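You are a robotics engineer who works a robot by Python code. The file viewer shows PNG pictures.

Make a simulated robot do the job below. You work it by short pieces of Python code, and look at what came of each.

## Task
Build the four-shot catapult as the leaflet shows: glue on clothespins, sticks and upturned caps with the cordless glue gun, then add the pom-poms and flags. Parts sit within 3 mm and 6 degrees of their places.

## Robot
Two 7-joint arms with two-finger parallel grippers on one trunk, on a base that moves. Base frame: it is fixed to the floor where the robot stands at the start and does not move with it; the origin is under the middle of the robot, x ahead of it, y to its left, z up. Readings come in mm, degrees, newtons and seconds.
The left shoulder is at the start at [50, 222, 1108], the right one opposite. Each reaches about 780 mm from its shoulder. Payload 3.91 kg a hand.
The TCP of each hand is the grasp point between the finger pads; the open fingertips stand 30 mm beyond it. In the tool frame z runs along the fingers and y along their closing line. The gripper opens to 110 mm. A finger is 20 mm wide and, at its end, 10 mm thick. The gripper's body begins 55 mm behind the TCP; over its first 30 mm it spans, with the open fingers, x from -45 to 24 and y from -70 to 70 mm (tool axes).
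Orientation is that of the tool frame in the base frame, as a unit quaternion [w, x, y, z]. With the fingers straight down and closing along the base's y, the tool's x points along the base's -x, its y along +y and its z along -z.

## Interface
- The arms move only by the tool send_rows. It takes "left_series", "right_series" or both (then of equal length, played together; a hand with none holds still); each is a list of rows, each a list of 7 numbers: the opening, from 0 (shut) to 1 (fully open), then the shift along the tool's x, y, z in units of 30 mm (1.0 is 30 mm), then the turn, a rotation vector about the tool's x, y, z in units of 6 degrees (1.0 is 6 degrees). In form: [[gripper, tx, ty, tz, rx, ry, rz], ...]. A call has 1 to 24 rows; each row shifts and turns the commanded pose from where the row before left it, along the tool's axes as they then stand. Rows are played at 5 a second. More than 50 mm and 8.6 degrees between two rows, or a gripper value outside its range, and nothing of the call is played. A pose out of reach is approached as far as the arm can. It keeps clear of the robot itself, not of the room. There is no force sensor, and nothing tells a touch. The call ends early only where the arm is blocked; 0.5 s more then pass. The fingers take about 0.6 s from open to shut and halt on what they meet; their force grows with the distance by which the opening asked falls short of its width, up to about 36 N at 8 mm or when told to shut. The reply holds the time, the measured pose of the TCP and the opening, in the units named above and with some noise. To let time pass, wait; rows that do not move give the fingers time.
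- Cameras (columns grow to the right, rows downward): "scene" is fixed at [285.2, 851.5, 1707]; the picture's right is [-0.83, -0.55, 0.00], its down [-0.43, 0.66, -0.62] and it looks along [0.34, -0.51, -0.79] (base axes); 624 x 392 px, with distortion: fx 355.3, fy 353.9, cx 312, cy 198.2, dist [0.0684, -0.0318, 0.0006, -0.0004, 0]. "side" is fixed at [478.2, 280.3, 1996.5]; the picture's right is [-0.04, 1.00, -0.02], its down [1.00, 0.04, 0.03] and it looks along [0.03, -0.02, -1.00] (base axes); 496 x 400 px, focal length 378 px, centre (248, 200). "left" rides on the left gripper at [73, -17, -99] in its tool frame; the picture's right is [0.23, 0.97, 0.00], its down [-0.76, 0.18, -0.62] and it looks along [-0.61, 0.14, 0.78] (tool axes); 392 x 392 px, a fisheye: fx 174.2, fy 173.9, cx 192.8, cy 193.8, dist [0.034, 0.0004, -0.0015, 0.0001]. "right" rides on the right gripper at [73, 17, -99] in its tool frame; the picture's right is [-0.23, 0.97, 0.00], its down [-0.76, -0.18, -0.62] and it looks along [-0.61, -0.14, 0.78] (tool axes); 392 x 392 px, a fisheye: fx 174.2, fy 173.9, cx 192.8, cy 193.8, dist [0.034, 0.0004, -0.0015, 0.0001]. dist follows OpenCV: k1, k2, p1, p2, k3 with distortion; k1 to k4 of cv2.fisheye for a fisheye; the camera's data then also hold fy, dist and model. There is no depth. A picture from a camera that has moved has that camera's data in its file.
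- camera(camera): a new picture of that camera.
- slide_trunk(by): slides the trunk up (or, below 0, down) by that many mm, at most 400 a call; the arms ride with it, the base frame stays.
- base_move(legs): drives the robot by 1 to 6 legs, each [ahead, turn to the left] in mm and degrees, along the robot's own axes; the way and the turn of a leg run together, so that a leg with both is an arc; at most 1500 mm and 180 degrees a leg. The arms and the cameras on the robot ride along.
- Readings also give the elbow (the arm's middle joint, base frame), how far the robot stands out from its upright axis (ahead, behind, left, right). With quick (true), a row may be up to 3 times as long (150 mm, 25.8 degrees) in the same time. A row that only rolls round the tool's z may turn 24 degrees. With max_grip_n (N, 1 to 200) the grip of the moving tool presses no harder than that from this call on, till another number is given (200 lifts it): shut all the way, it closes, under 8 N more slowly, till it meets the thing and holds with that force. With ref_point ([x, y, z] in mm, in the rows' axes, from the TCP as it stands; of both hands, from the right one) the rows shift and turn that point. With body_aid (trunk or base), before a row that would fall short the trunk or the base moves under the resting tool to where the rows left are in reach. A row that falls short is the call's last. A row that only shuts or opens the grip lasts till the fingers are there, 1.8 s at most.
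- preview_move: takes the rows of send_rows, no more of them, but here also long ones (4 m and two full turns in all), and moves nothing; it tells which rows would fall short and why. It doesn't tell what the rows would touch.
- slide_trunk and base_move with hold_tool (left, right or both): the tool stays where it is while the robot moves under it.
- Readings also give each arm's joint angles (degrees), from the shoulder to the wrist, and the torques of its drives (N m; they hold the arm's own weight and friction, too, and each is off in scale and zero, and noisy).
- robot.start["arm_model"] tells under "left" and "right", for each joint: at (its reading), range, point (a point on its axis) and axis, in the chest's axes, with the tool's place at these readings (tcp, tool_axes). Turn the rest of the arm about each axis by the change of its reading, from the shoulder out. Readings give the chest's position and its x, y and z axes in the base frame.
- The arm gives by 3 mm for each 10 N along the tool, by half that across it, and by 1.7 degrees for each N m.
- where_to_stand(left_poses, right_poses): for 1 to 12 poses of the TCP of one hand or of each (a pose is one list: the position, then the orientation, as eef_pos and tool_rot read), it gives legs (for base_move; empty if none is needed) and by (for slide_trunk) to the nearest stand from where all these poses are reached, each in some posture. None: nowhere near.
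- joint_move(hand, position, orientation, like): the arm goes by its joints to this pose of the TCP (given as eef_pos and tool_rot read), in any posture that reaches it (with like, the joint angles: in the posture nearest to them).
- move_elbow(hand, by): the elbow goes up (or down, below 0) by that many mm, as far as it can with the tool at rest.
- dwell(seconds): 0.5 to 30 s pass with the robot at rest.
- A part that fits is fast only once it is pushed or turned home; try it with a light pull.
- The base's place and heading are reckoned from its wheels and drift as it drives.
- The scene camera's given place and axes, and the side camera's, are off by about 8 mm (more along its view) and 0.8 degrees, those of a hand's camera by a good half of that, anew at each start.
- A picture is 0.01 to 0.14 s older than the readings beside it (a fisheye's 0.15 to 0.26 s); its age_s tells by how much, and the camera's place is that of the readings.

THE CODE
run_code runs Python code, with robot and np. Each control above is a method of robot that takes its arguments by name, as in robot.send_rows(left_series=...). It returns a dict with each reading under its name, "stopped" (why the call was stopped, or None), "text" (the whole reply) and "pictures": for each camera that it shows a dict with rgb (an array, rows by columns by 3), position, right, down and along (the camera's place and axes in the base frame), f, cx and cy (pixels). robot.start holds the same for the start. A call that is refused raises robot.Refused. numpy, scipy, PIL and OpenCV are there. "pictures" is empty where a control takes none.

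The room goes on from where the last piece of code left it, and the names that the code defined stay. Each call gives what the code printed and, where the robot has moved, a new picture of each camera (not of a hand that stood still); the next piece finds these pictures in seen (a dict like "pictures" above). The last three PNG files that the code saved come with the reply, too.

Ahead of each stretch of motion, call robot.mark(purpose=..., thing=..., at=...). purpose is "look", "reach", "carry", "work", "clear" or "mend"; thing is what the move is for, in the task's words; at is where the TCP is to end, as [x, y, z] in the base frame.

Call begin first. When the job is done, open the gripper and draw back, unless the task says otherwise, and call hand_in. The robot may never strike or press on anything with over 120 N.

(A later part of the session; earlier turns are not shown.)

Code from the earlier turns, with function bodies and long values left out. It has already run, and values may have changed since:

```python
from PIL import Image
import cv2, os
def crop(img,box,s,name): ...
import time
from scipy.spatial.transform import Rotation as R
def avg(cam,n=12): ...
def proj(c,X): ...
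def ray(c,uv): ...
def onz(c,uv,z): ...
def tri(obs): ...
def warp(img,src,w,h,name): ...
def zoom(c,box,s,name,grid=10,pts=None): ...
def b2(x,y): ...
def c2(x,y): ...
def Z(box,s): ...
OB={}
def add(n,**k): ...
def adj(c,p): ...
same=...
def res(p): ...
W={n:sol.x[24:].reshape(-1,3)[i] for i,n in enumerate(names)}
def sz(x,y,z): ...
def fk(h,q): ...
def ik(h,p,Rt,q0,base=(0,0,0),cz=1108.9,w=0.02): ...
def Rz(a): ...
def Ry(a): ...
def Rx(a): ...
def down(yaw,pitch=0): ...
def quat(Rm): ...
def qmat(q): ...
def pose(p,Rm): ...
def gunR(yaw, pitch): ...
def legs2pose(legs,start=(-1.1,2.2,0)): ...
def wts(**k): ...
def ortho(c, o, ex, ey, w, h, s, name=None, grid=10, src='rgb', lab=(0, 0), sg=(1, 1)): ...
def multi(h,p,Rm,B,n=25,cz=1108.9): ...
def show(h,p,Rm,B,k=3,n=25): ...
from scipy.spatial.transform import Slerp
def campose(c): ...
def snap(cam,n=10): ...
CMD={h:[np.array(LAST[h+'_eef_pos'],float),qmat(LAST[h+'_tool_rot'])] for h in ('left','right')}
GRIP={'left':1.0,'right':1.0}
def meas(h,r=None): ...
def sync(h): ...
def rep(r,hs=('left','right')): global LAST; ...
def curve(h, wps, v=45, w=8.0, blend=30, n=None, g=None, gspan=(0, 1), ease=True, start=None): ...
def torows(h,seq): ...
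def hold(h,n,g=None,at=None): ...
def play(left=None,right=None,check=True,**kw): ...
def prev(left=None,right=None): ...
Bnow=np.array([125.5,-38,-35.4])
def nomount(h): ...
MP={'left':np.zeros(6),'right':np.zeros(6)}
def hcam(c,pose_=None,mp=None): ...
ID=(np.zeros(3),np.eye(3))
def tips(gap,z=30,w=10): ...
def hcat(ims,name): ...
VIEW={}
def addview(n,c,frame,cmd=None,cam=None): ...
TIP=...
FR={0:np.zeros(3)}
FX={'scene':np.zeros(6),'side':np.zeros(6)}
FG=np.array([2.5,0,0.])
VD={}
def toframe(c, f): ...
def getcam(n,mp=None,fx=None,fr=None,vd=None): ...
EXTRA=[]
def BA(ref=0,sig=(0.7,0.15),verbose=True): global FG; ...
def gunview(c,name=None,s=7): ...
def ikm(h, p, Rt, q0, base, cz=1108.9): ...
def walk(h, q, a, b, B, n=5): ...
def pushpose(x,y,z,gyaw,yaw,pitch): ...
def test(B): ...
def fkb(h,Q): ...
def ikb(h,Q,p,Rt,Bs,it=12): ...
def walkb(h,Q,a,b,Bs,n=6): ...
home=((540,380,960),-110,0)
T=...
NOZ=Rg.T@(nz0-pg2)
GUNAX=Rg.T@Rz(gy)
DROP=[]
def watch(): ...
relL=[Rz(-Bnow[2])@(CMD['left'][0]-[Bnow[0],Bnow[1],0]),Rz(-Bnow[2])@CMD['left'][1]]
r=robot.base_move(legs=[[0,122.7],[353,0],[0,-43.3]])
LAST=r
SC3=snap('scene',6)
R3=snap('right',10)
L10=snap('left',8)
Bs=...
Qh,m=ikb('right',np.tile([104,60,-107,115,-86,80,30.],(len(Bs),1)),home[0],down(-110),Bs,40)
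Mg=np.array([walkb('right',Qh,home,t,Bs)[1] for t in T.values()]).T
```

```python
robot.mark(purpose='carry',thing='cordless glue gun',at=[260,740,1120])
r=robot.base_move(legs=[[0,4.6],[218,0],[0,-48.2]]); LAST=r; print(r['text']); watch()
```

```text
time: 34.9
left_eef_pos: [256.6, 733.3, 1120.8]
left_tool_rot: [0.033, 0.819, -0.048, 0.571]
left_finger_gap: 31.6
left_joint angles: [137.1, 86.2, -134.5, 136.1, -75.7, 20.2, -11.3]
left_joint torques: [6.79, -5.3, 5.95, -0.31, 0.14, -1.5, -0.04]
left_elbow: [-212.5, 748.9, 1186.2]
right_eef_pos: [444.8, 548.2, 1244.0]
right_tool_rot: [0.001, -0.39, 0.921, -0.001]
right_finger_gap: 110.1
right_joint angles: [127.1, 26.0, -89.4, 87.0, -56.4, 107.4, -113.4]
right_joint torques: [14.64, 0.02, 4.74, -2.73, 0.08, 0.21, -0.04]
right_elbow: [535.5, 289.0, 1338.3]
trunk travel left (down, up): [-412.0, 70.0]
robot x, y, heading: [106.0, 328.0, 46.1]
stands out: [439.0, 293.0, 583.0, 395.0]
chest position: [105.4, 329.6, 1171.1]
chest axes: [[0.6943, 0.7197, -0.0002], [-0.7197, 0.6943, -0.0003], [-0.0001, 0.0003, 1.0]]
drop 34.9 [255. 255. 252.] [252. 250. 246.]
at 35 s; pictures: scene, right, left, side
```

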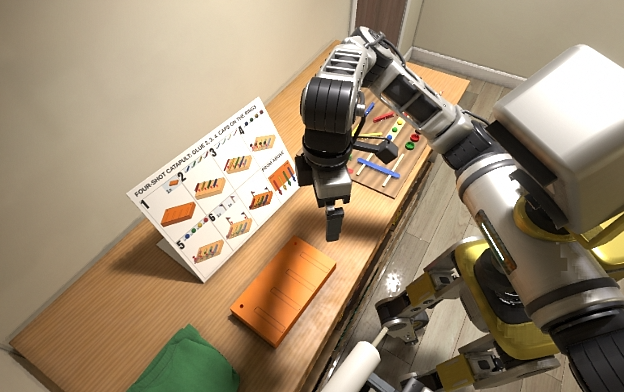

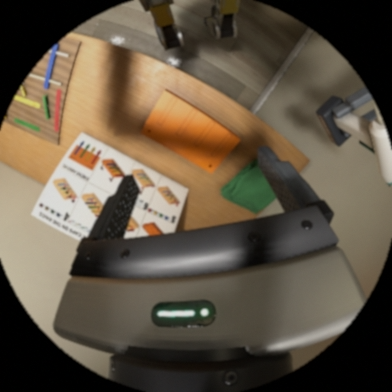

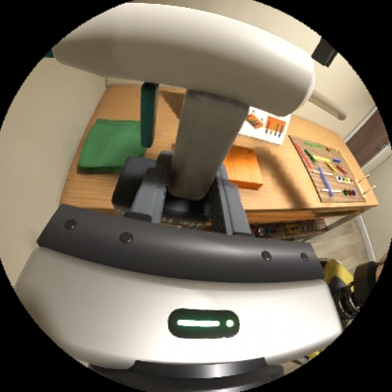

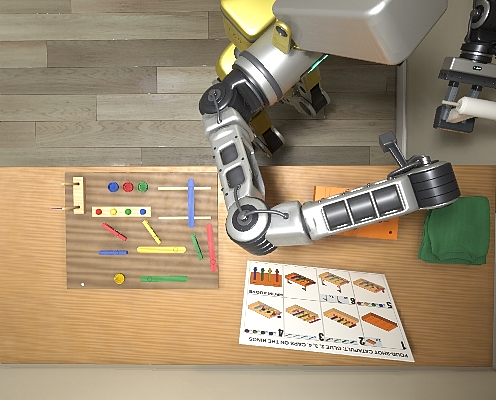

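```python
BW=np.array([106,328.5,46.1])
def look(h,name,n=10,frame=2):
    c=snap(h,n); c['cmd']=[CMD[h][0].copy(),CMD[h][1].copy()]; c['meas']=meas(h); c['gap']=LAST[h+'_finger_gap']; c['t']=LAST['time']; PIC[name]=c; c['frame']=frame; return c
PIC={}
for h in ('left','right'): sync(h)
print(Rz(BW[2])@relL[0]+[BW[0],BW[1],60],CMD['left'][0]); print(Rz(BW[2])@np.array([393.4,-91.6,1244.2])+[BW[0],BW[1],0],CMD['right'][0])
look('right','R4'); look('left','L11')
LF=[tri([(getcam('scene'),np.array(a)),(getcam('side'),np.array(b))])[0] for a,b in zip([(125.7,193),(258.3,95.8),(304,182),(203.8,283.3)],[(414.5,362),(238.5,343.5),(247,260.5),(383.5,274)])]
LF=np.array(LF); print(LF.round())
def lf(u,v): return (LF[0]*(1-u)+LF[1]*u)*(1-v)+(LF[3]*(1-u)+LF[2]*u)*v
nrm=np.cross(LF[1]-LF[0]+LF[2]-LF[3],LF[3]-LF[0]+LF[2]-LF[1]); nrm/=np.linalg.norm(nrm); nrm*=-np.sign(nrm[0]); print(nrm)
Rl=down(-3.5,58)
def tcp_for_cam(pc,Rm): return pc-Rm@nomount('right')[0]
pA=tcp_for_cam(lf(.42,.38)+160*nrm,Rl); pB=tcp_for_cam(lf(.80,.72)+158*nrm,Rl); print(pA,pB,[(p+30*Rl[:,2]-LF[0])@nrm for p in (pA,pB)])
robot.mark(purpose='look',thing='leaflet',at=[float(a) for a in pA])
s=curve('right',[(pA+70*nrm,Rl),(pA,None)],v=[45,25],w=8)
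prev(right=s+curve('right',[(pB,None)],start=s[-1][:2]))
```

```text
[ 260.86704232  734.59875548 1120.        ] [ 256.6  733.3 1120.8]
[ 444.78676107  548.44919986 1244.2       ] [ 444.8  548.2 1244. ]
[[ 881.  670. 1107.]
 [ 854.  250. 1108.]
 [ 705.  259.  847.]
 [ 733.  680.  838.]]
[-0.86897895  0.06189846  0.49096249]
[ 795.49158981  482.73250241 1094.44576398] [ 736.2218796   325.82388005 1005.88078421] [np.float64(26.364004367122277), np.float64(24.673649728337818)]
every row is in reach
at 35 s; pictures: scene, side
```

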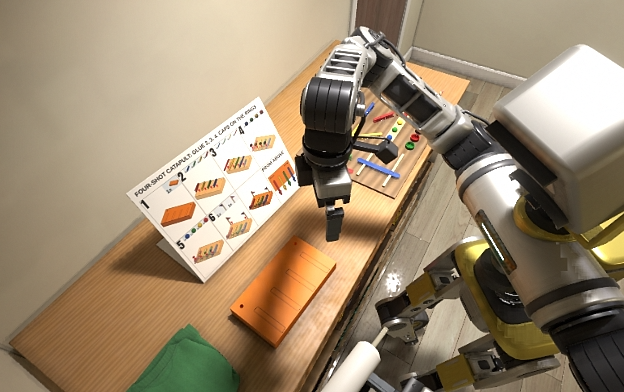

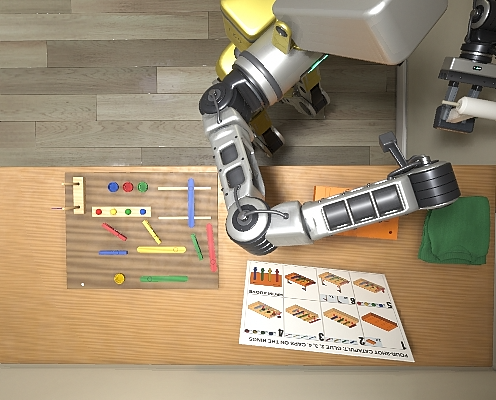

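```python
addview('R4',PIC['R4'],2); addview('L11',PIC['L11'],2)
pts=np.vstack([LF]+[W[n] for n in W if n.startswith(('bh','bc','bb','tray','rail'))])
zoom(PIC['R4'],(0,20,260,260),5,'a.png',pts=proj(getcam('R4'),pts))
zoom(PIC['L11'],(215,95,385,215),8,'b.png',pts=proj(getcam('L11'),pts))
```

```text
at 35 s; pictures: a.png, b.png
```

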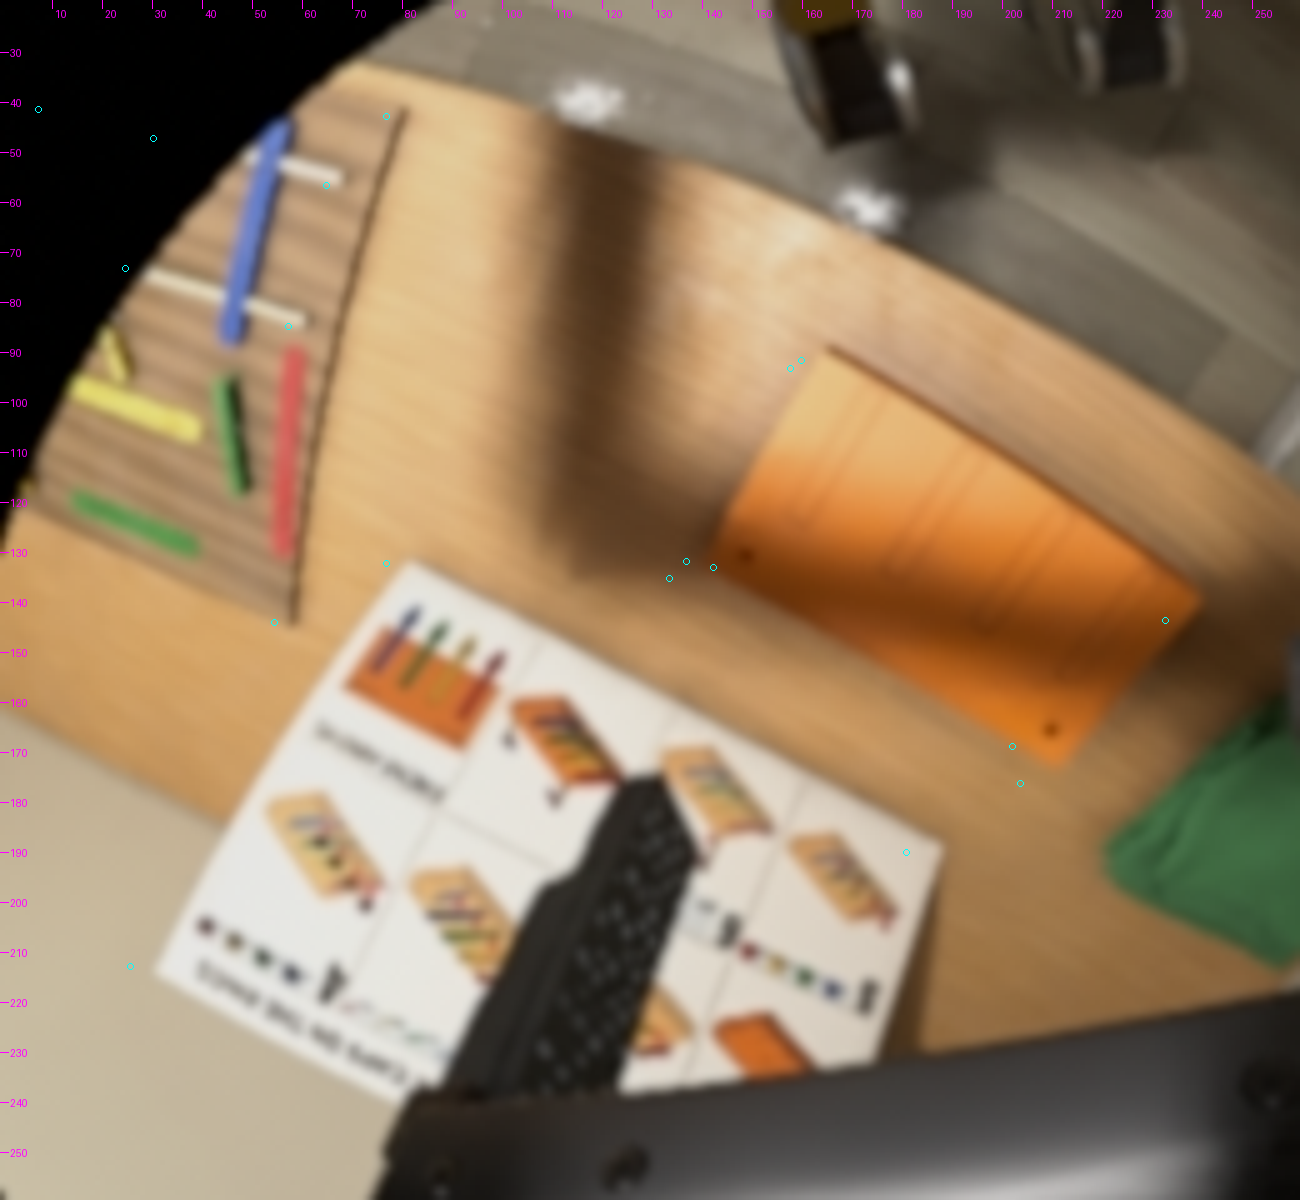

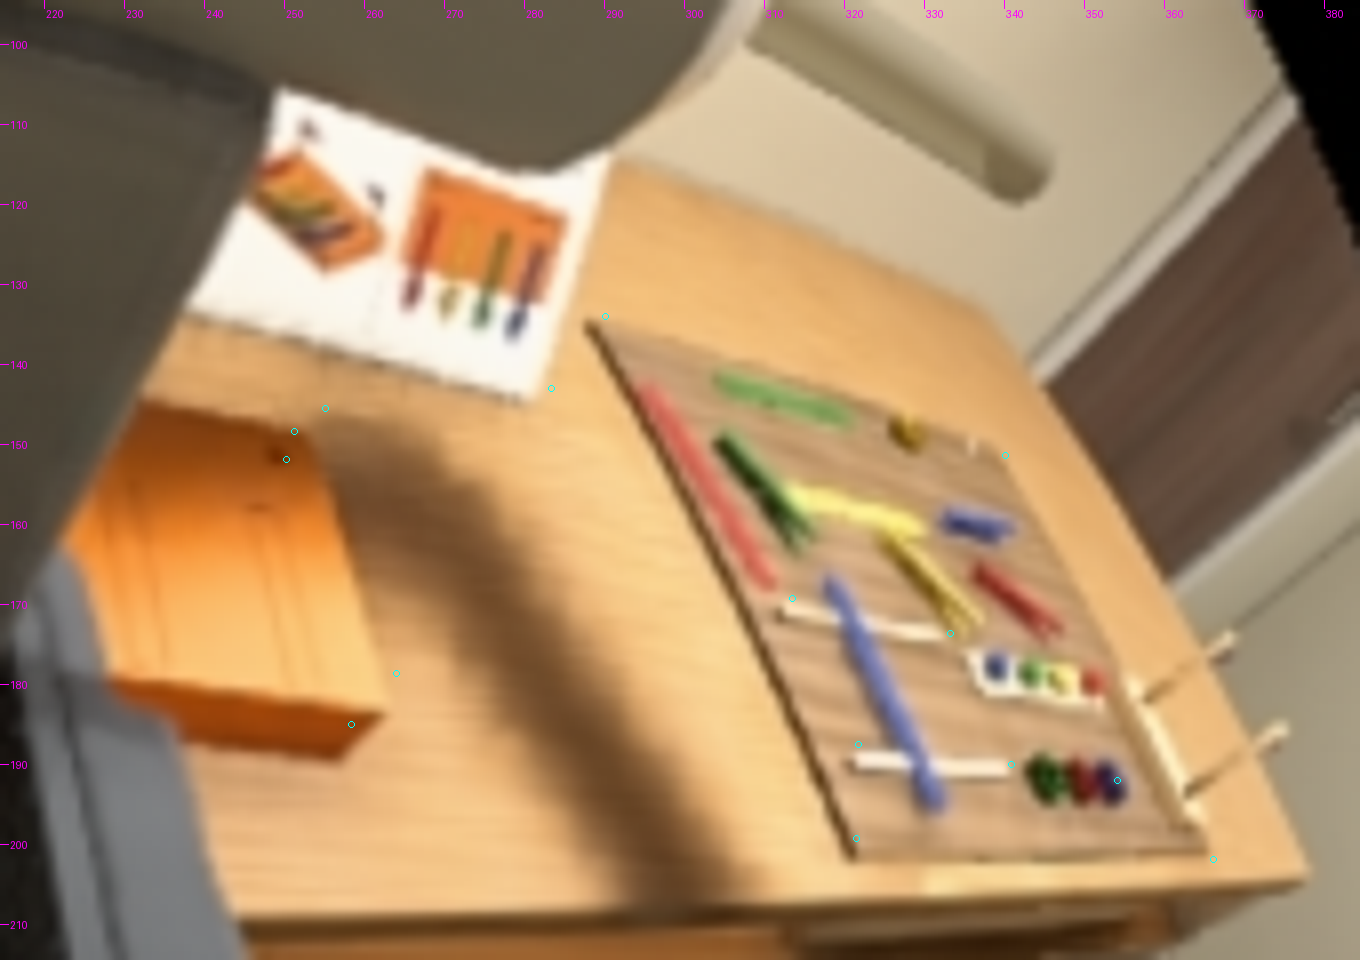

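```python
zr=Z((0,20),5); zq=Z((215,95),8)
for n,a in {'tray NL':(406,107),'tray FL':(295,625),'rail1b':(343,179),'rail2b':(305,322),'bh_R':(746,556),'bh_L':(1051,729),'bc_NL':(1204,599),'bc_FL':(1060,771)}.items(): add(n,R4=zr(*a))
for n,a in {'tray NL':(853,856),'tray FL':(590,322),'tray NR':(1205,848),'rail1b':(851,760),'rail1a':(1010,769),'rail2b':(783,608),'bh_R':(277,454),'bc_NR':(385,714),'bb_NR':(341,760),'bpom':(995,666),'gpom':(1029,673),'rpom':(1092,681),'top_pu':(1232,638),'top_pk':(1284,729),'hole_pk':(1186,791),'hole_pu':(1146,699)}.items(): add(n,L11=zq(*a))
for i,(a,b) in enumerate(zip([(125.7,193),(258.3,95.8),(304,182),(203.8,283.3)],[(414.5,362),(238.5,343.5),(247,260.5),(383.5,274)])): add('lf%d'%i,scene=a,side=b)
add('lf1',R4=zr(154,973)); add('lf2',R4=zr(411,559),L11=zq(532,403)); add('lf3',R4=zr(946,846))
def getcam(n,mp=None,fx=None,fr=None,vd=None):
    c=VIEW[n]; mp=mp or MP; fx=fx or FX; fr=fr or FR; vd=vd or VD
    if c['cam'] in fx: return toframe(adj(c,fx[c['cam']]),fr[0])
    d=vd.get(n,np.zeros(6)); p,Rm=c['cmd']
    return toframe(hcam(c,(p+d[:3],R.from_rotvec(np.radians(d[3:])).as_matrix()@Rm),mp[c['cam']]),fr.get(c['frame'],np.zeros(3)))
from scipy.sparse import lil_matrix
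def BA(ref=2,sig=(0.7,0.15),verbose=True,only=None):
    global FG
    hv=[n for n in VIEW if VIEW[n]['cam'] not in FX]; frs=sorted({VIEW[n]['frame'] for n in hv}-{ref}); names=[n for n in OB if len(OB[n])>=2]
    X0=[W[n] if n in W else tri([(getcam(c),np.array(uv)) for c,uv in OB[n].items()])[0] for n in names]
    p0=np.concatenate([MP['left'],MP['right'],FX['scene'],FX['side'],FG]+[FR.get(f,np.zeros(3)) for f in frs]+[VD.get(n,np.zeros(6)) for n in hv]+X0)
    byv={v:([i for i,n in enumerate(names) if v in OB[n]],np.array([OB[n][v] for n in names if v in OB[n]])) for v in VIEW}
    ix={'left':0,'right':6,'scene':12,'side':18}; ifr={f:27+3*i for i,f in enumerate(frs)}; iv={n:27+3*len(frs)+6*i for i,n in enumerate(hv)}; ip=27+3*len(frs)+6*len(hv); NP=len(p0)
    def un(p):
        fr={f:p[k:k+3] for f,k in ifr.items()}; fr[ref]=np.zeros(3)
        return {'left':p[:6],'right':p[6:12]},{'scene':p[12:18],'side':p[18:24]},p[24:27],fr,{n:p[k:k+6] for n,k in iv.items()},p[ip:].reshape(-1,3)
    def rv(v,p):
        mp,fx,fg,fr,vd,X=un(p); ii,uv=byv[v]; return (proj(getcam(v,mp,fx,fr,vd),X[ii])-uv).ravel()/VIEW[v].get('sig',0.4)
    def rrest(p):
        mp,fx,fg,fr,vd,X=un(p); r=[]
        for h in TIP:
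            if not TIP[h]: continue
            c=hcam(VIEW[h],ID,mp[h])
            for g,uv in TIP[h]: r.append(np.nan_to_num((proj(c,tips(g+2*fg[0],30+fg[1],10+fg[2]))-np.array(uv,float)).ravel())/0.5)
        return np.concatenate(r)
    def rpts(p):
        P_=dict(zip(names,p[ip:].reshape(-1,3))); r=[]
        for g in same:
            z=np.array([P_[n][2] for n in g if n in P_])
            if len(z)>1: r.append((z-z.mean())/0.3)
        for f in EXTRA: r.append(np.atleast_1d(f(P_)))
        return np.concatenate(r)
    pri=np.r_[([3]*3+[.45]*3)*2,([8]*3+[.8]*3)*2,[3,.5,1],[30,30,2]*len(frs),np.concatenate([[VIEW[n].get('ps',1)*sig[0]]*3+[VIEW[n].get('ps',1)*sig[1]]*3 for n in hv])]
    p=p0.copy(); eps=1e-4; vs=[v for v in VIEW if len(byv[v][0])]
    def num(f,p,r0,cols,J):
        for c in cols:
            q=p.copy(); q[c]+=eps; J[:,c]=(f(q)-r0)/eps
    for it in range(10):
        Js=[];rs=[]
        for v in vs:
            f=lambda q:rv(v,q); r0=f(p); J=np.zeros((len(r0),NP)); c=VIEW[v]
            cols=list(range(ix[c['cam']],ix[c['cam']]+6))+(list(range(ifr[c['frame']],ifr[c['frame']]+3)) if c['frame'] in ifr else [])+(list(range(iv[v],iv[v]+6)) if v in iv else [])
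            num(f,p,r0,cols,J); ii=np.array(byv[v][0])
            for a in range(3):
                q=p.copy(); q[ip+a::3]+=eps; d=(f(q)-r0)/eps; J[np.arange(len(r0)),ip+3*np.repeat(ii,2)+a]=d
            w=1/np.sqrt(np.sqrt(1+(r0/1.5)**2)); Js.append(J*w[:,None]); rs.append(r0*w)
        r0=rrest(p); J=np.zeros((len(r0),NP)); num(rrest,p,r0,list(range(12))+[24,25,26],J); Js.append(J); rs.append(r0)
        r0=rpts(p); J=np.zeros((len(r0),NP)); num(rpts,p,r0,range(ip,NP),J); Js.append(J); rs.append(r0)
        J=np.zeros((ip,NP)); J[np.arange(ip),np.arange(ip)]=1/pri; Js.append(J); rs.append(p[:ip]/pri)
        J=np.vstack(Js); r=np.concatenate(rs); H=J.T@J+1e-6*np.eye(NP); d=-np.linalg.solve(H,J.T@r); p+=d
        if np.abs(d).max()<0.01: break
    mp,fx,fg,fr,vd,X=un(p); MP.update(mp); FX.update(fx); FG=fg; FR.update(fr); VD.update(vd); W.update(dict(zip(names,X)))
    sd_=np.sqrt(np.diag(np.linalg.inv(H))); WS.update(dict(zip(names,sd_[ip:].reshape(-1,3))))
    if verbose:
        for v in vs:
            if only and v not in only: continue
            e=rv(v,p).reshape(-1,2)*VIEW[v].get('sig',0.4); print(v,len(e),'rms %.2f'%np.sqrt((e**2).mean()),VD[v].round(1) if v in iv else '',[(names[i],a.round(1)) for i,a in zip(byv[v][0],e) if np.abs(a).max()>1.0])
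        print('tips',(rrest(p)*.5).round(1)); print('MP',{k:v.round(2) for k,v in MP.items()},'sd right',sd_[6:12].round(2),'\nFG',FG.round(2),'FR',{k:v.round(2) for k,v in FR.items()})
WS={}
for k in ('nozzle','gluestick','trigtip'): pass
t0=time.time(); BA(); print(time.time()-t0)
for n in ['bc_NR','bc_NL','bc_FL','bc_FR','tray FL','tray NR','lf0','lf1','lf2','lf3']: print(n,W[n].round(1),WS[n].round(1))
```

```text
scene 31 rms 0.25  []
side 35 rms 0.18  []
left 26 rms 0.21 [ 0.3 -0.  -0.1 -0.  -0.  -0. ] []
right 18 rms 0.17 [ 0.   0.   0.1 -0.  -0.1  0. ] []
L1 16 rms 0.22 [-0.3  0.  -0.2  0.   0.1  0. ] []
L2 7 rms 0.17 [-0.1 -0.1  0.2 -0.   0.  -0. ] []
L3 5 rms 0.09 [ 0.1  0.1 -0.1 -0.   0.1  0. ] []
R4 11 rms 0.17 [-0.1 -0.1 -0.  -0.   0.  -0. ] []
L11 17 rms 0.26 [ 0.1  0.   0.   0.  -0.   0. ] []
tips [ 0.2 -0.1  0.  -0.1 -0.3  0.   0.1 -0.6 -0.1 -0.2 -0.1  0.2  0.1  0.1 -0.   0.6]
MP {'left': array([-1.37,  3.01,  1.45,  0.32, -0.45, -0.13]), 'right': array([ 1.28,  0.23, -1.31, -0.1 , -0.13,  0.07])} sd right [1.73 1.97 1.52 0.19 0.2  0.18] 
FG [ 1.66 -0.05 -0.43] FR {0: array([-11.91,  10.69,   1.57]), 1: array([-9.41, 15.45,  1.45]), 2: array([0., 0., 0.])}
0.6654806137084961
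bc_NR [450.9 465.9 875.4] [2.  1.8 1.8]
bc_NL [453.7 716.4 875.5] [1.9 1.4 1.8]
bc_FL [594.7 715.  875.6] [2.3 1.6 1.8]
bc_FR [591.1 463.5 875.6] [2.4 2.  1.8]
tray FL [786.  192.3 845.2] [3.2 3.  1.6]
tray NR [ 459.3 -299.5  845.2] [3.5 4.5 1.6]
lf0 [ 856.7  691.7 1107.9] [3.5 2.1 2.6]
lf1 [ 842.3  270.8 1108. ] [3.3 2.8 1.9]
lf2 [693.4 275.3 844.1] [2.9 2.7 2.5]
lf3 [708.5 698.5 839.7] [2.9 1.8 3. ]
at 35 s; pictures: none, as the robot has not moved
```

```python
LF=np.array([W['lf%d'%i] for i in range(4)])
nrm=np.cross(LF[1]-LF[0]+LF[2]-LF[3],LF[3]-LF[0]+LF[2]-LF[1]); nrm/=np.linalg.norm(nrm); nrm*=-np.sign(nrm[0])
Rl=down(-2,58)
pA=tcp_for_cam(lf(.42,.38)+157*nrm,Rl); pB=tcp_for_cam(lf(.80,.72)+155*nrm,Rl); print(pA,pB,[(p+30*Rl[:,2]-LF[0])@nrm for p in (pA,pB)])
robot.mark(purpose='look',thing='leaflet',at=[float(a) for a in pA])
play(right=curve('right',[(pA+70*nrm,Rl),(pA,None)],v=[45,25],w=8))
look('right','R5',24); addview('R5',PIC['R5'],2)
robot.mark(purpose='look',thing='leaflet',at=[float(a) for a in pB])
play(right=curve('right',[(pB,None)],v=40))
look('right','R6',24); addview('R6',PIC['R6'],2)
eu=(LF[1]-LF[0]+LF[2]-LF[3]); eu/=np.linalg.norm(eu); ev=np.cross(eu,nrm); ev*=-np.sign(ev[2])
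def sharp(a,s,k=1.0):
    a=a.astype(np.float32); return np.clip(a+k*(a-cv2.GaussianBlur(a,(0,0),s)),0,255).astype(np.uint8)
Image.fromarray(sharp(ortho(getcam('R5'),lf(.22,.08),eu,ev,240,150,6,grid=None,src='f32'),7,1.2)).save('a.png')
Image.fromarray(sharp(ortho(getcam('R6'),lf(.47,.5),eu,ev,225,150,6,grid=None,src='f32'),7,1.2)).save('b.png')
```

```text
[ 779.2213658   501.08795788 1092.7795726 ] [ 724.80267975  342.44150792 1002.45489184] [np.float64(23.913146741588726), np.float64(22.061001942171266)]
t=38.3
 right p=[ 779.6  500.1 1092.1] err=[ 0.4 -1.  -0.7] rot=[0.2 0.4 0. ] gap=110.1 q=[ 117   43 -124   92 -130   81  -78]
t=39.9
 right p=[ 724.   342.9 1001.1] err=[-0.8  0.5 -1.4] rot=[0.2 0.4 0. ] gap=110.1 q=[ 108   77 -124  125 -154   86  -73]
at 40 s; pictures: scene, right, side, a.png, b.png
```

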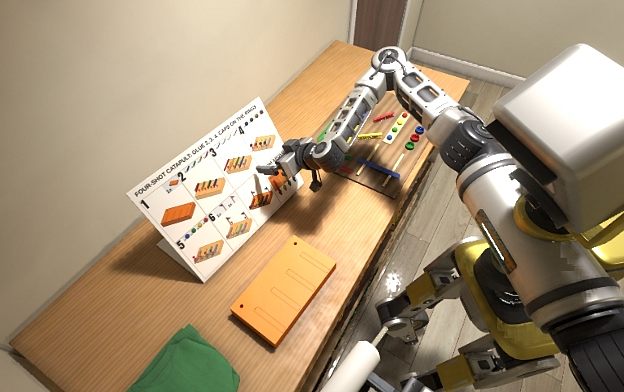

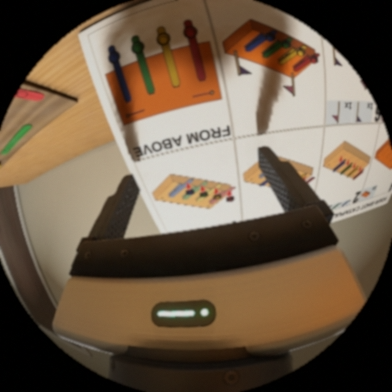

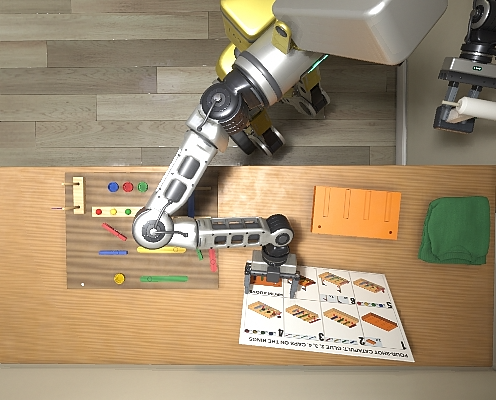

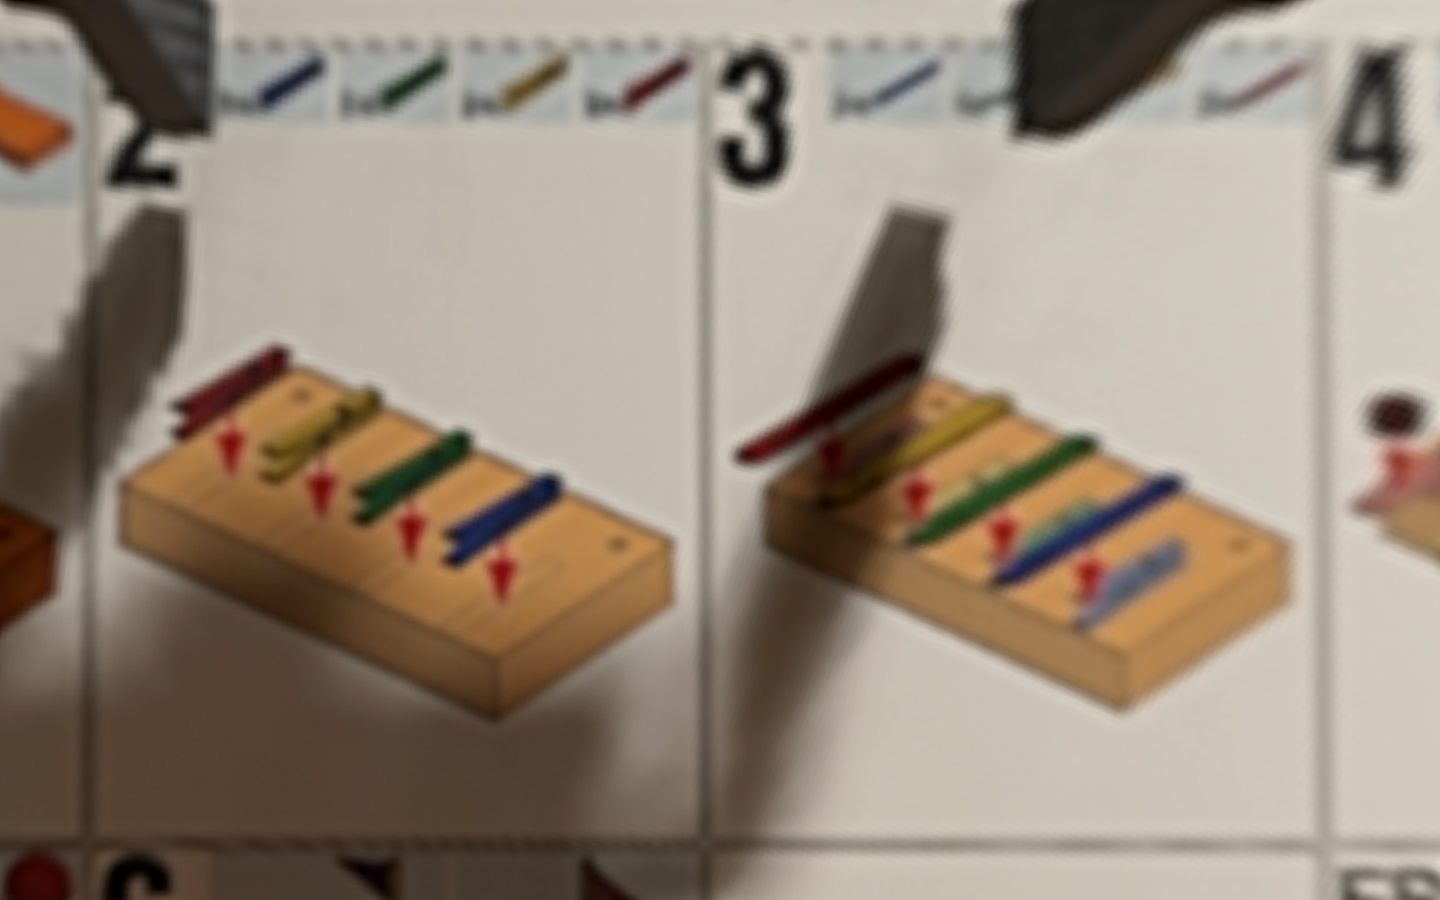

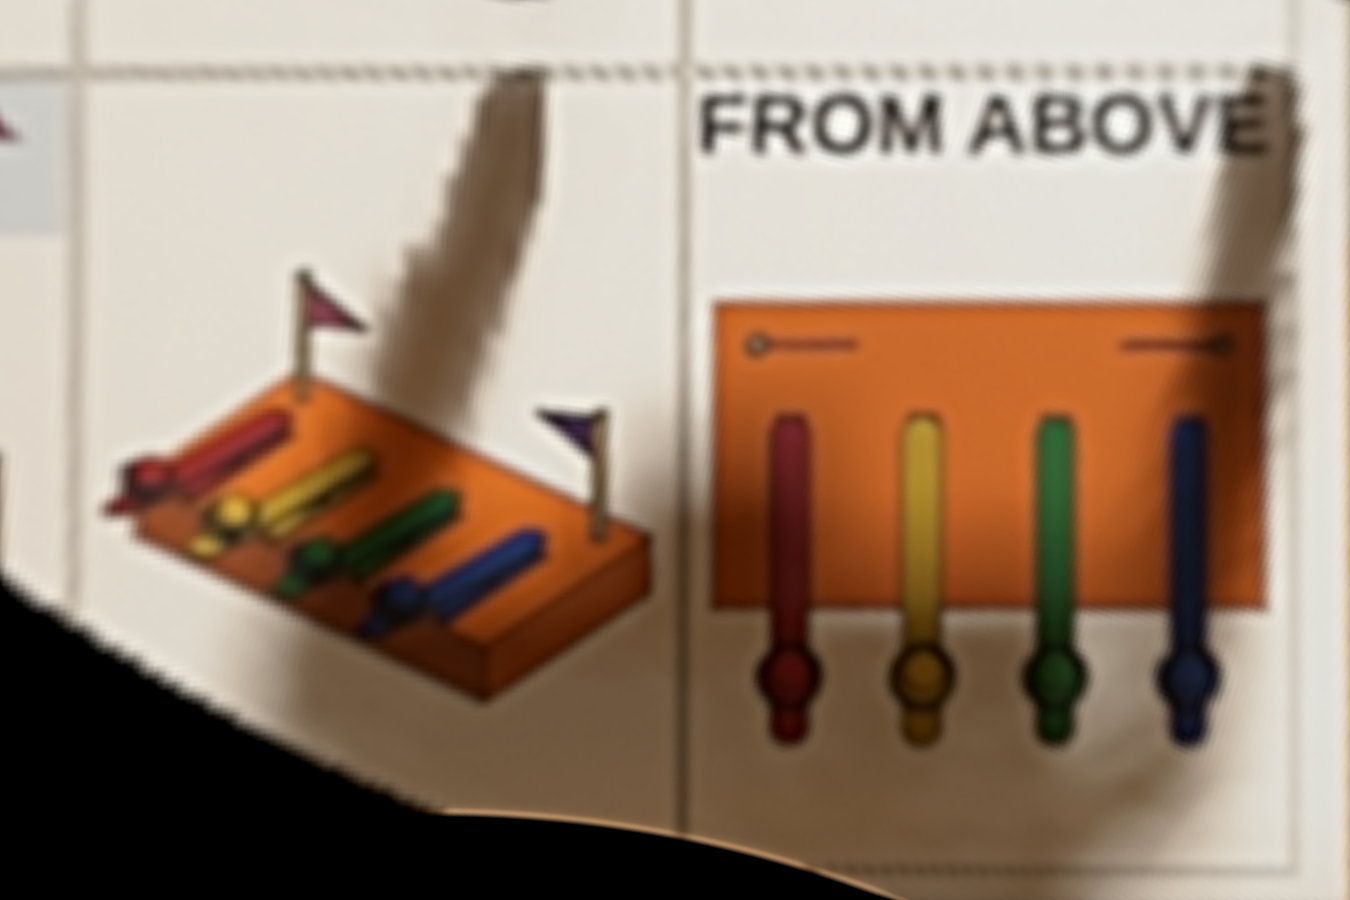

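```python
def gunpose(noz,psi,pitch=90):
    Rm=Rz(psi)@Ry(pitch)@GUNAX.T; return np.array(noz,float)-Rm@NOZ,Rm
BWs=np.array([[106,328.5,46.1,1171]])
def follow(h,seq,q=None):
    q=np.array([LAST[h+'_joint angles']]) if q is None else q; worst=999
    for p,Rm,g in seq:
        q,m=ikb(h,q,p,Rm,BWs,8); worst=min(worst,m[0])
    return q,worst,(Rz(46.1)@fkb(h,q)[2][0,3]+[106,328.5,1171]).round()
for psi in (45,60,75,90):
    s0=curve('left',[gunpose((330,680,1000),psi)]); q0,w,el=follow('left',s0); print(psi,q0.round(),round(w),el)
    for t in [(497,500,880),(497,680,880),(421,500,903),(421,680,903),(320,600,985),(320,780,985)]:
        q,w,el=follow('left',curve('left',[gunpose(t,psi)],start=s0[-1][:2]),q0); print('    ',t,q.round(),round(w),el)
PT=55
def pushp(noz,psi,lift,back=0):
    # right hand's pose with its upper fingertip edge 4 mm past the gun's plane; lift=0: just touching the trigger
    Rm=down(psi-270,PT); G=Rz(psi); lat=G[:,1]
    edge=np.array(noz,float)-56*G[:,0]+4*lat+[0,0,70.3-10/np.tan(np.radians(PT))+lift]
    return edge-Rm@np.array([-10,0,30.])-back*Rm[:,2],Rm
print(pushp((497,560,880),60,0))
```

```text
45 [[  88.   64. -100.  114.    0.   61.  -12.]] 9 [-102.  805. 1163.]
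     (497, 500, 880) [[ 68.  19. -98.  95.  -3.  33. -24.]] 30 [ 107.  764. 1059.]
     (497, 680, 880) [[ 73.  27. -98.  71.  -1.  66. -21.]] 33 [  78.  788. 1087.]
     (421, 500, 903) [[  69.   32. -100.  115.   -3.   27.  -25.]] 25 [  48.  792. 1074.]
     (421, 680, 903) [[ 75.  43. -99.  91.  -1.  61. -22.]] 33 [   1.  810. 1109.]
     (320, 600, 985) [[  83.   63. -100.  129.   -2.   45.  -15.]] 15 [ -99.  805. 1150.]
     (320, 780, 985) [[ 85.  62. -98.  92.  -1.  81. -12.]] 34 [ -93.  807. 1155.]
60 [[ 85.  69. -98. 125.   3.  40. -15.]] 8 [-127.  796. 1158.]
     (497, 500, 880) [[ 60.  20. -94. 104.   1.  11. -32.]] 18 [  95.  754. 1028.]
     (497, 680, 880) [[ 70.  32. -95.  86.   3.  42. -26.]] 22 [  50.  793. 1078.]
     (421, 500, 903) [[ 59.  32. -94. 123.   1.   4. -35.]] 15 [  36.  778. 1034.]
     (421, 680, 903) [[ 71.  47. -97. 104.   3.  39. -27.]] 22 [ -25.  808. 1099.]
     (320, 600, 985) [[ 78.  66. -97. 139.   3.  23. -21.]] 5 [-114.  800. 1140.]
     (320, 780, 985) [[ 83.  69. -97. 105.   1.  60. -14.]] 22 [-130.  795. 1154.]
75 [[ 73.  70. -86. 136.   3.  16. -17.]] 8 [-136.  791. 1136.]
     (497, 500, 880) [[ 48.  16. -85. 109.  -8.  -9. -33.]] 9 [ 86. 718. 975.]
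     (497, 680, 880) [[ 60.  33. -85.  96.   0.  19. -28.]] 11 [  32.  782. 1042.]
     (421, 500, 903) [[ 45.  27. -86. 127.  -9. -17. -35.]] 7 [ 32. 739. 976.]
     (421, 680, 903) [[ 58.  48. -84. 113.   2.  17. -29.]] 12 [ -41.  795. 1060.]
     (320, 600, 985) [[ 60.  63. -82. 144.   3.  -2. -26.]] -31 [-111.  792. 1096.]
     (320, 780, 985) [[ 73.  74. -87. 117.   2.  38. -15.]] 11 [-153.  784. 1143.]
90 [[  93.   64. -110.  143.  -52.  -18.   40.]] 1 [-105.  804. 1171.]
     (497, 500, 880) [[  66.    6. -107.  109.  -39.  -43.   14.]] 1 [ 158.  724. 1046.]
     (497, 680, 880) [[ 66.  30. -96. 102. -76. -16.  53.]] 4 [  54.  786. 1060.]
     (421, 500, 903) [[  68.   14. -111.  127.  -38.  -53.    8.]] 0 [ 130.  750. 1056.]
     (421, 680, 903) [[  71.   44. -103.  120.  -69.  -21.   45.]] 4 [  -8.  806. 1092.]
     (320, 600, 985) [[  88.   51. -115.  144.  -37.  -40.   17.]] -78 [ -39.  816. 1157.]
     (320, 780, 985) [[  96.   73. -114.  127. -135.  -19.  123.]] 3 [-148.  788. 1174.]
(array([491.78541043, 498.34741454, 952.31369727]), array([[ 0.49673176, -0.5       , -0.70940648],
       [-0.28678822, -0.8660254 ,  0.40957602],
       [-0.81915204,  0.        , -0.57357644]]))
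at 40 s; pictures: none, as the robot has not moved
```

```python
PSI=50
park=lambda y:gunpose((325,y+110,990),PSI)
pv=np.array([530,545,975.])
sl=curve('left',[park(560)],v=30,w=7)
sr=curve('right',[((640,380,1030),down(-15,30)),((580,450,1010),down(-90,0)),(pv,down(-181,0))],v=40,w=8.2,g=0.25,gspan=(.3,.9))
print(len(sl),len(sr)); prev(left=sl,right=sr)
# how fast may a row roll while it shifts?
try: print(robot.preview_move(right_series=[[1,0,0,-1,0,0,3]])['text'])
except Exception as e: print(e)
```

```text
15 26
every row is in reach
every row is in reach
at 40 s; pictures: scene, side
```

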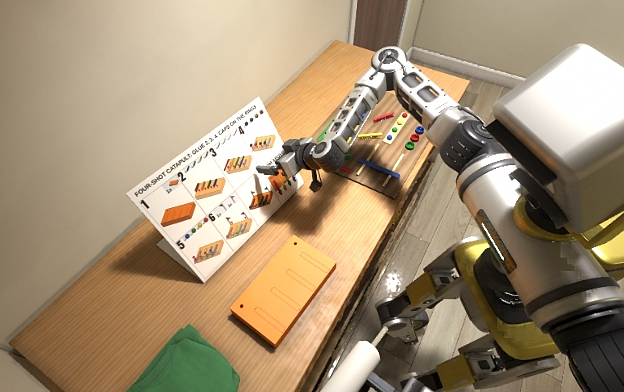

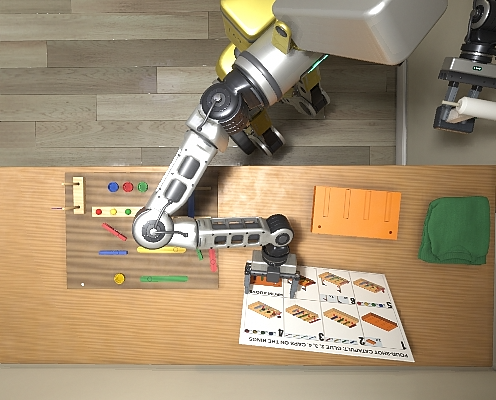

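```python
def curve(h,wps,v=45,w=8.0,blend=30,n=None,g=None,gspan=(0,1),ease=(True,True),start=None,g0=None):
    if isinstance(ease,bool): ease=(ease,ease)
    if start is not None and len(start)==3: g0=start[2] if g0 is None else g0; start=start[:2]
    p0,R0=start or CMD[h]; Ps=[np.array(p0,float)]; Rs=[R0]
    for p,Rm in wps: Ps.append(np.array(p,float)); Rs.append(Rs[-1] if Rm is None else Rm)
    Ps=np.array(Ps); rot=R.from_matrix(np.array(Rs))
    L=np.linalg.norm(np.diff(Ps,axis=0),axis=1); A=np.degrees((rot[1:]*rot[:-1].inv()).magnitude())
    vv=np.broadcast_to(v,L.shape); T=np.maximum(np.maximum(L/vv,A/np.broadcast_to(w,L.shape)),1e-3); tk=np.r_[0,np.cumsum(T)]
    sl=Slerp(tk,rot)
    def lin(t): return np.array([np.interp(t,tk,Ps[:,i]) for i in range(3)])
    def at(t):
        for i in range(1,len(tk)-1):
            b=min(blend,L[i-1]*.45,L[i]*.45)
            if b<.5: continue
            ta=tk[i]-T[i-1]*b/L[i-1]; tb=tk[i]+T[i]*b/L[i]
            if ta<t<tb:
                u=.5*(t-ta)/(tk[i]-ta) if t<tk[i] else .5+.5*(t-tk[i])/(tb-tk[i])
                return (1-u)**2*lin(ta)+2*u*(1-u)*Ps[i]+u*u*lin(tb)
        return lin(t)
    N=n or int(np.ceil(tk[-1]+.5*sum(ease)-1e-6)); N=max(N,1)
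    wt=np.ones(N)
    if N>=2:
        if ease[0]: wt[0]=.5
        if ease[1]: wt[-1]=.5
    ts=np.minimum(np.cumsum(wt)/wt.sum()*tk[-1],tk[-1]); g0=GRIP[h] if g0 is None else g0; out=[]
    for i,t in enumerate(ts):
        f=np.clip(((i+1)/N-gspan[0])/max(gspan[1]-gspan[0],1e-6),0,1)
        out.append((at(t),sl(t).as_matrix(),g0 if g is None else g0+(g-g0)*f))
    return out
s1=curve('right',[((610,400,1020),down(-25,0))],v=30,ease=(True,False))
s2=curve('right',[((570,472,1000),down(-103,0)),(pv,down(-181,0))],v=40,w=16,g=0,gspan=(0,.7),ease=(False,True),start=s1[-1])
robot.mark(purpose='look',thing='board with the clothespin outlines',at=[float(a) for a in pv])
try: play(left=sl,right=s1+s2); FASTROLL=True
except robot.Refused as e: print('refused',e); FASTROLL=False
if FASTROLL:
    look('right','R7',20); addview('R7',PIC['R7'],2); look('left','L12',6); watch()
    zoom(PIC['R7'],(40,30,360,250),4.5,'a.png',pts=proj(getcam('R7'),[W[n] for n in W if n.startswith(('bh','bc'))]))
```

```text
refused row 10 steps farther than a row can; nothing moved
at 40 s; pictures: scene, side
```

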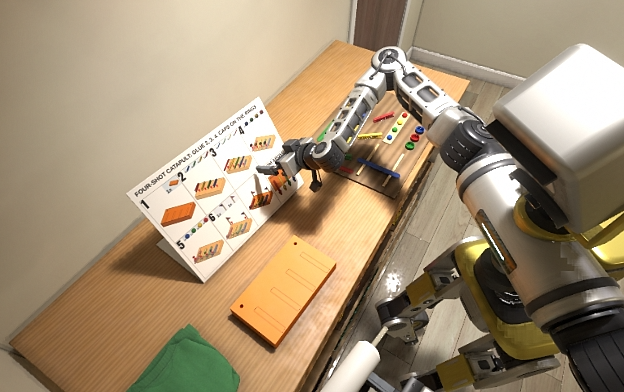

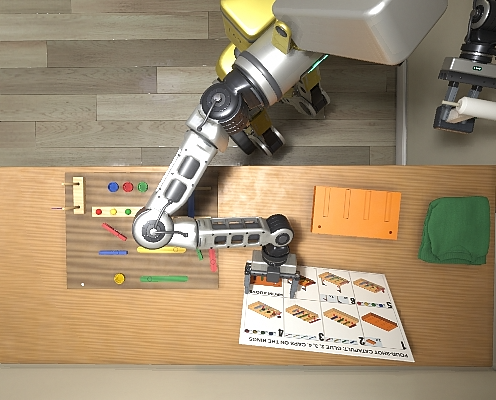

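```python
import itertools
def boxpts(lo,hi,step=8):
    g=[np.linspace(a,b,max(2,int(np.ceil((b-a)/step))+1)) for a,b in zip(lo,hi)]
    P_=np.array(list(itertools.product(*g))); on=((np.abs(P_-lo)<1e-6)|(np.abs(P_-hi)<1e-6)).any(1); return P_[on]
def handpts(h,gap):
    sg=1 if h=='right' else -1; g=gap/2; o=[]
    for s_ in (1,-1):
        o.append(boxpts(np.array([-10,g,5]),np.array([10,g+11,30]),4)*[1,s_,1]); o.append(boxpts(np.array([-10,g,-55]),np.array([10,g+20,5]),5)*[1,s_,1])
    o.append(boxpts(np.array([-45,-72,-85]),np.array([24,72,-55]))); o.append(boxpts(np.array([-48,-60,-130]),np.array([35,60,-85]),12)); o.append(boxpts(np.array([-42,-42,-230]),np.array([42,42,-130]),14))
    o.append(boxpts(np.array([52,17*sg-18,-135]),np.array([102,17*sg+18,-88])))
    return np.vstack(o)
def gunpts():
    B_=[((-147,-18,-18),(-50,18,18)),((-50,-14,-14),(-25,14,14)),((-25,-6,-6),(-10,6,6)),((-10,-1.5,-1.5),(0,1.5,1.5)),((-181,-4,-4),(-147,4,4)),((-124.5,-13,-107),(-92.5,13,-18)),((-136,-30,-140),(-47,30,-107))]
    return np.vstack([boxpts(np.array(a),np.array(b),5) for a,b in B_])@GUNAX.T+NOZ
GP=gunpts()
from scipy.spatial import cKDTree
def envclear(X):
    d={}
    u=(X-LF[0])@eu; v=(X-LF[0])@ev; n=(X-LF[0])@nrm
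    d['leaflet']=np.sqrt(np.maximum(0,np.maximum(-u,u-422))**2+np.maximum(0,np.maximum(-v,v-305))**2+n**2).min()
    top=np.where((X[:,0]>385)&(X[:,1]>-700),841,0.); top=np.where((X[:,0]>425)&(X[:,1]>-300)&(X[:,1]<195),845,top); top=np.where((X[:,0]>445)&(X[:,0]<600)&(X[:,1]>458)&(X[:,1]<722),876,top); top=np.where((X[:,0]>470)&(X[:,1]>745),875,top)
    d['below']=(X[:,2]-top).min(); d['wall']=1005-X[:,1].max(); return d
def check(left=None,right=None,gun=True):
    S={'left':list(left or hold('left',1)),'right':list(right or hold('right',1))}; N=max(map(len,S.values())); best={}
    for s_ in S.values(): s_+=[s_[-1]]*(N-len(s_))
    for i in range(N):
        X={}
        for h in S:
            p,Rm,g=S[h][i]; P_=handpts(h,32 if (h=='left' and gun) else g*110)
            if h=='left' and gun: P_=np.vstack([P_,GP])
            X[h]=P_@Rm.T+p
            for k,v in envclear(X[h]).items():
                if v<best.get(h[0]+' '+k,(1e9,))[0]: best[h[0]+' '+k]=(round(v),i)
        v=cKDTree(X['left']).query(X['right'])[0].min()
        if v<best.get('hands',(1e9,))[0]: best['hands']=(round(v),i)
    print(N,'rows',best)
sr=curve('right',[((645,395,1020),down(-55,33)),((585,465,1000),down(-118,12)),(pv,down(-181,0))],v=40,w=8.45,g=0,gspan=(.4,.9))
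check(sl,sr); prev(left=sl,right=sr)
robot.mark(purpose='look',thing='board with the clothespin outlines',at=[float(a) for a in pv])
play(left=sl,right=sr)
look('right','R7',20); addview('R7',PIC['R7'],2); look('left','L12',6); watch()
_=zoom(PIC['R7'],(40,30,360,250),4.5,'a.png',pts=proj(getcam('R7'),[W[n] for n in W if n.startswith(('bh','bc'))]))
```

```text
24 rows {'l leaflet': (401, 14), 'l below': (990, 14), 'l wall': (146, 9), 'r leaflet': (24, 0), 'r below': (69, 23), 'r wall': (387, 23), 'hands': (146, 23)}
every row is in reach
t=45.2
 left p=[ 262.2  615.5 1098.3] err=[ 0.4  0.4 -0.2] rot=[-0.1 -0.2 -0.2] gap=31.6 q=[ 102   64 -119  120   10   53  -23]
 right p=[529.2 544.6 974.1] err=[-0.8 -0.4 -0.9] rot=[-0.  -0.  -0.1] gap=0.2 q=[ 106   37 -112  100  -80   76  107]
drop 45.2 [255. 255. 252.] [255. 255. 255.]
at 45 s; pictures: scene, right, left, side, a.png
```

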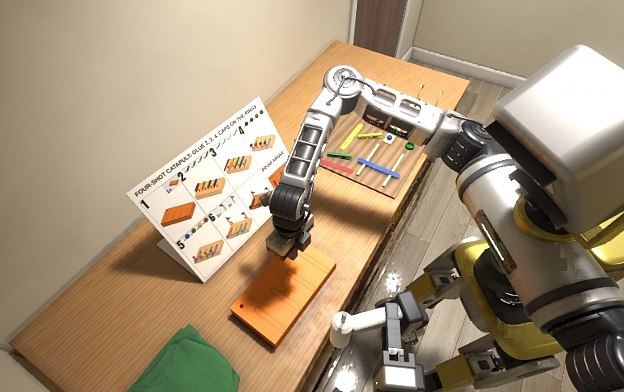

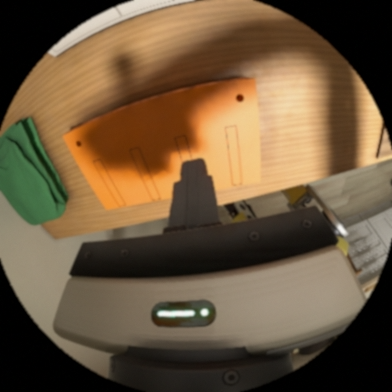

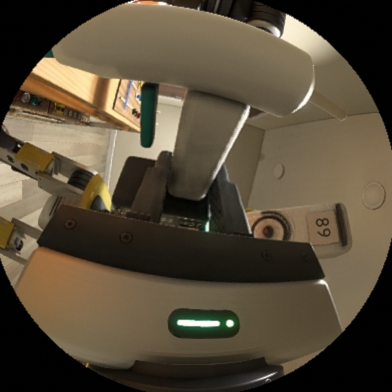

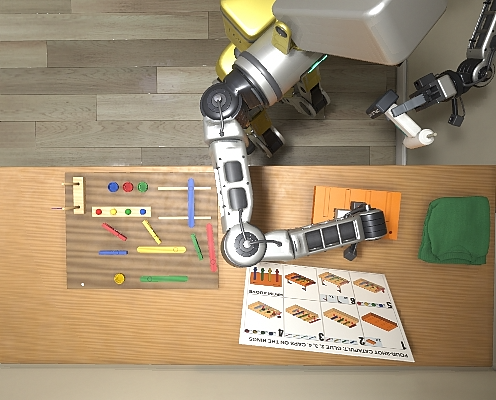

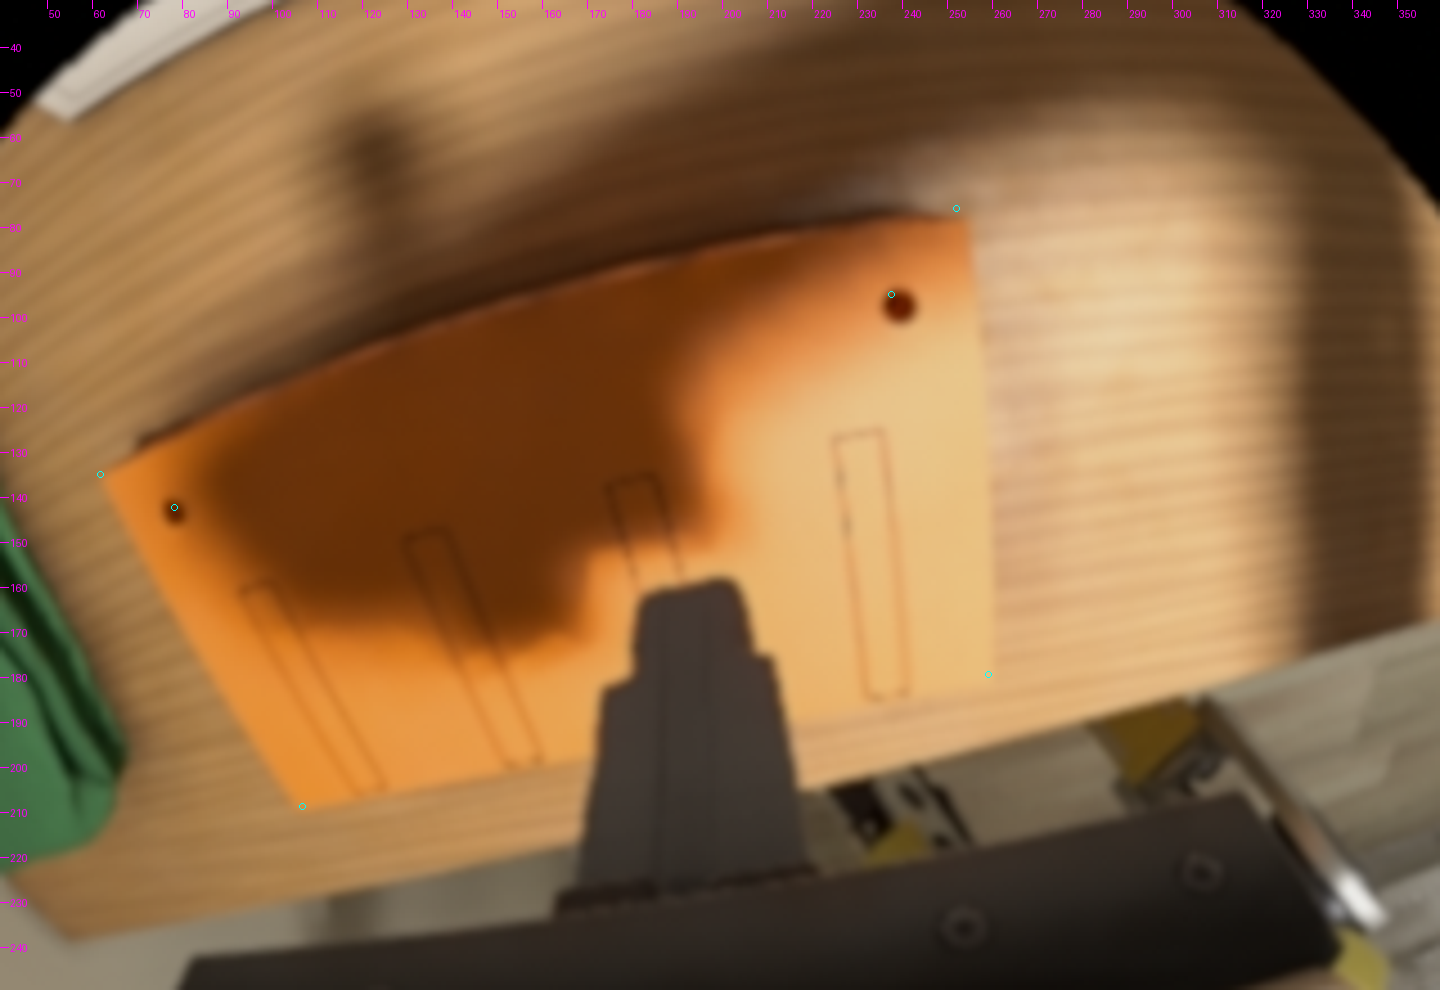

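```python
cr=hcam(VIEW['right'],ID); pp=proj(cr,tips(110.1+2*FG[0],30,10+FG[2])); print(pp.round(1))
hcat([zoom(PIC['R5'],(112,162,152,207),11,None,pts=pp),zoom(PIC['R5'],(245,135,285,180),11,None,pts=pp),zoom(PIC['R7'],(168,145,218,190),11,None,pts=proj(cr,[[10,0,30],[10,10,30],[10,-10,30],[10,16,5],[10,-16,5]]))],'a.png')
allp=[W[n] for n in W if n.startswith(('lf','tray','bh','bc','rail'))]
zoom(PIC['R5'],(0,0,392,250),3.7,'b.png',grid=20,pts=proj(getcam('R5'),allp))
_=zoom(PIC['R6'],(0,0,200,250),4.5,'c.png',grid=20,pts=proj(getcam('R6'),allp))
```

```text
[[129.6 173. ]
 [137.8 189.2]
 [256.5 146.5]
 [257.3 166. ]]
at 45 s; pictures: a.png, b.png, c.png
```

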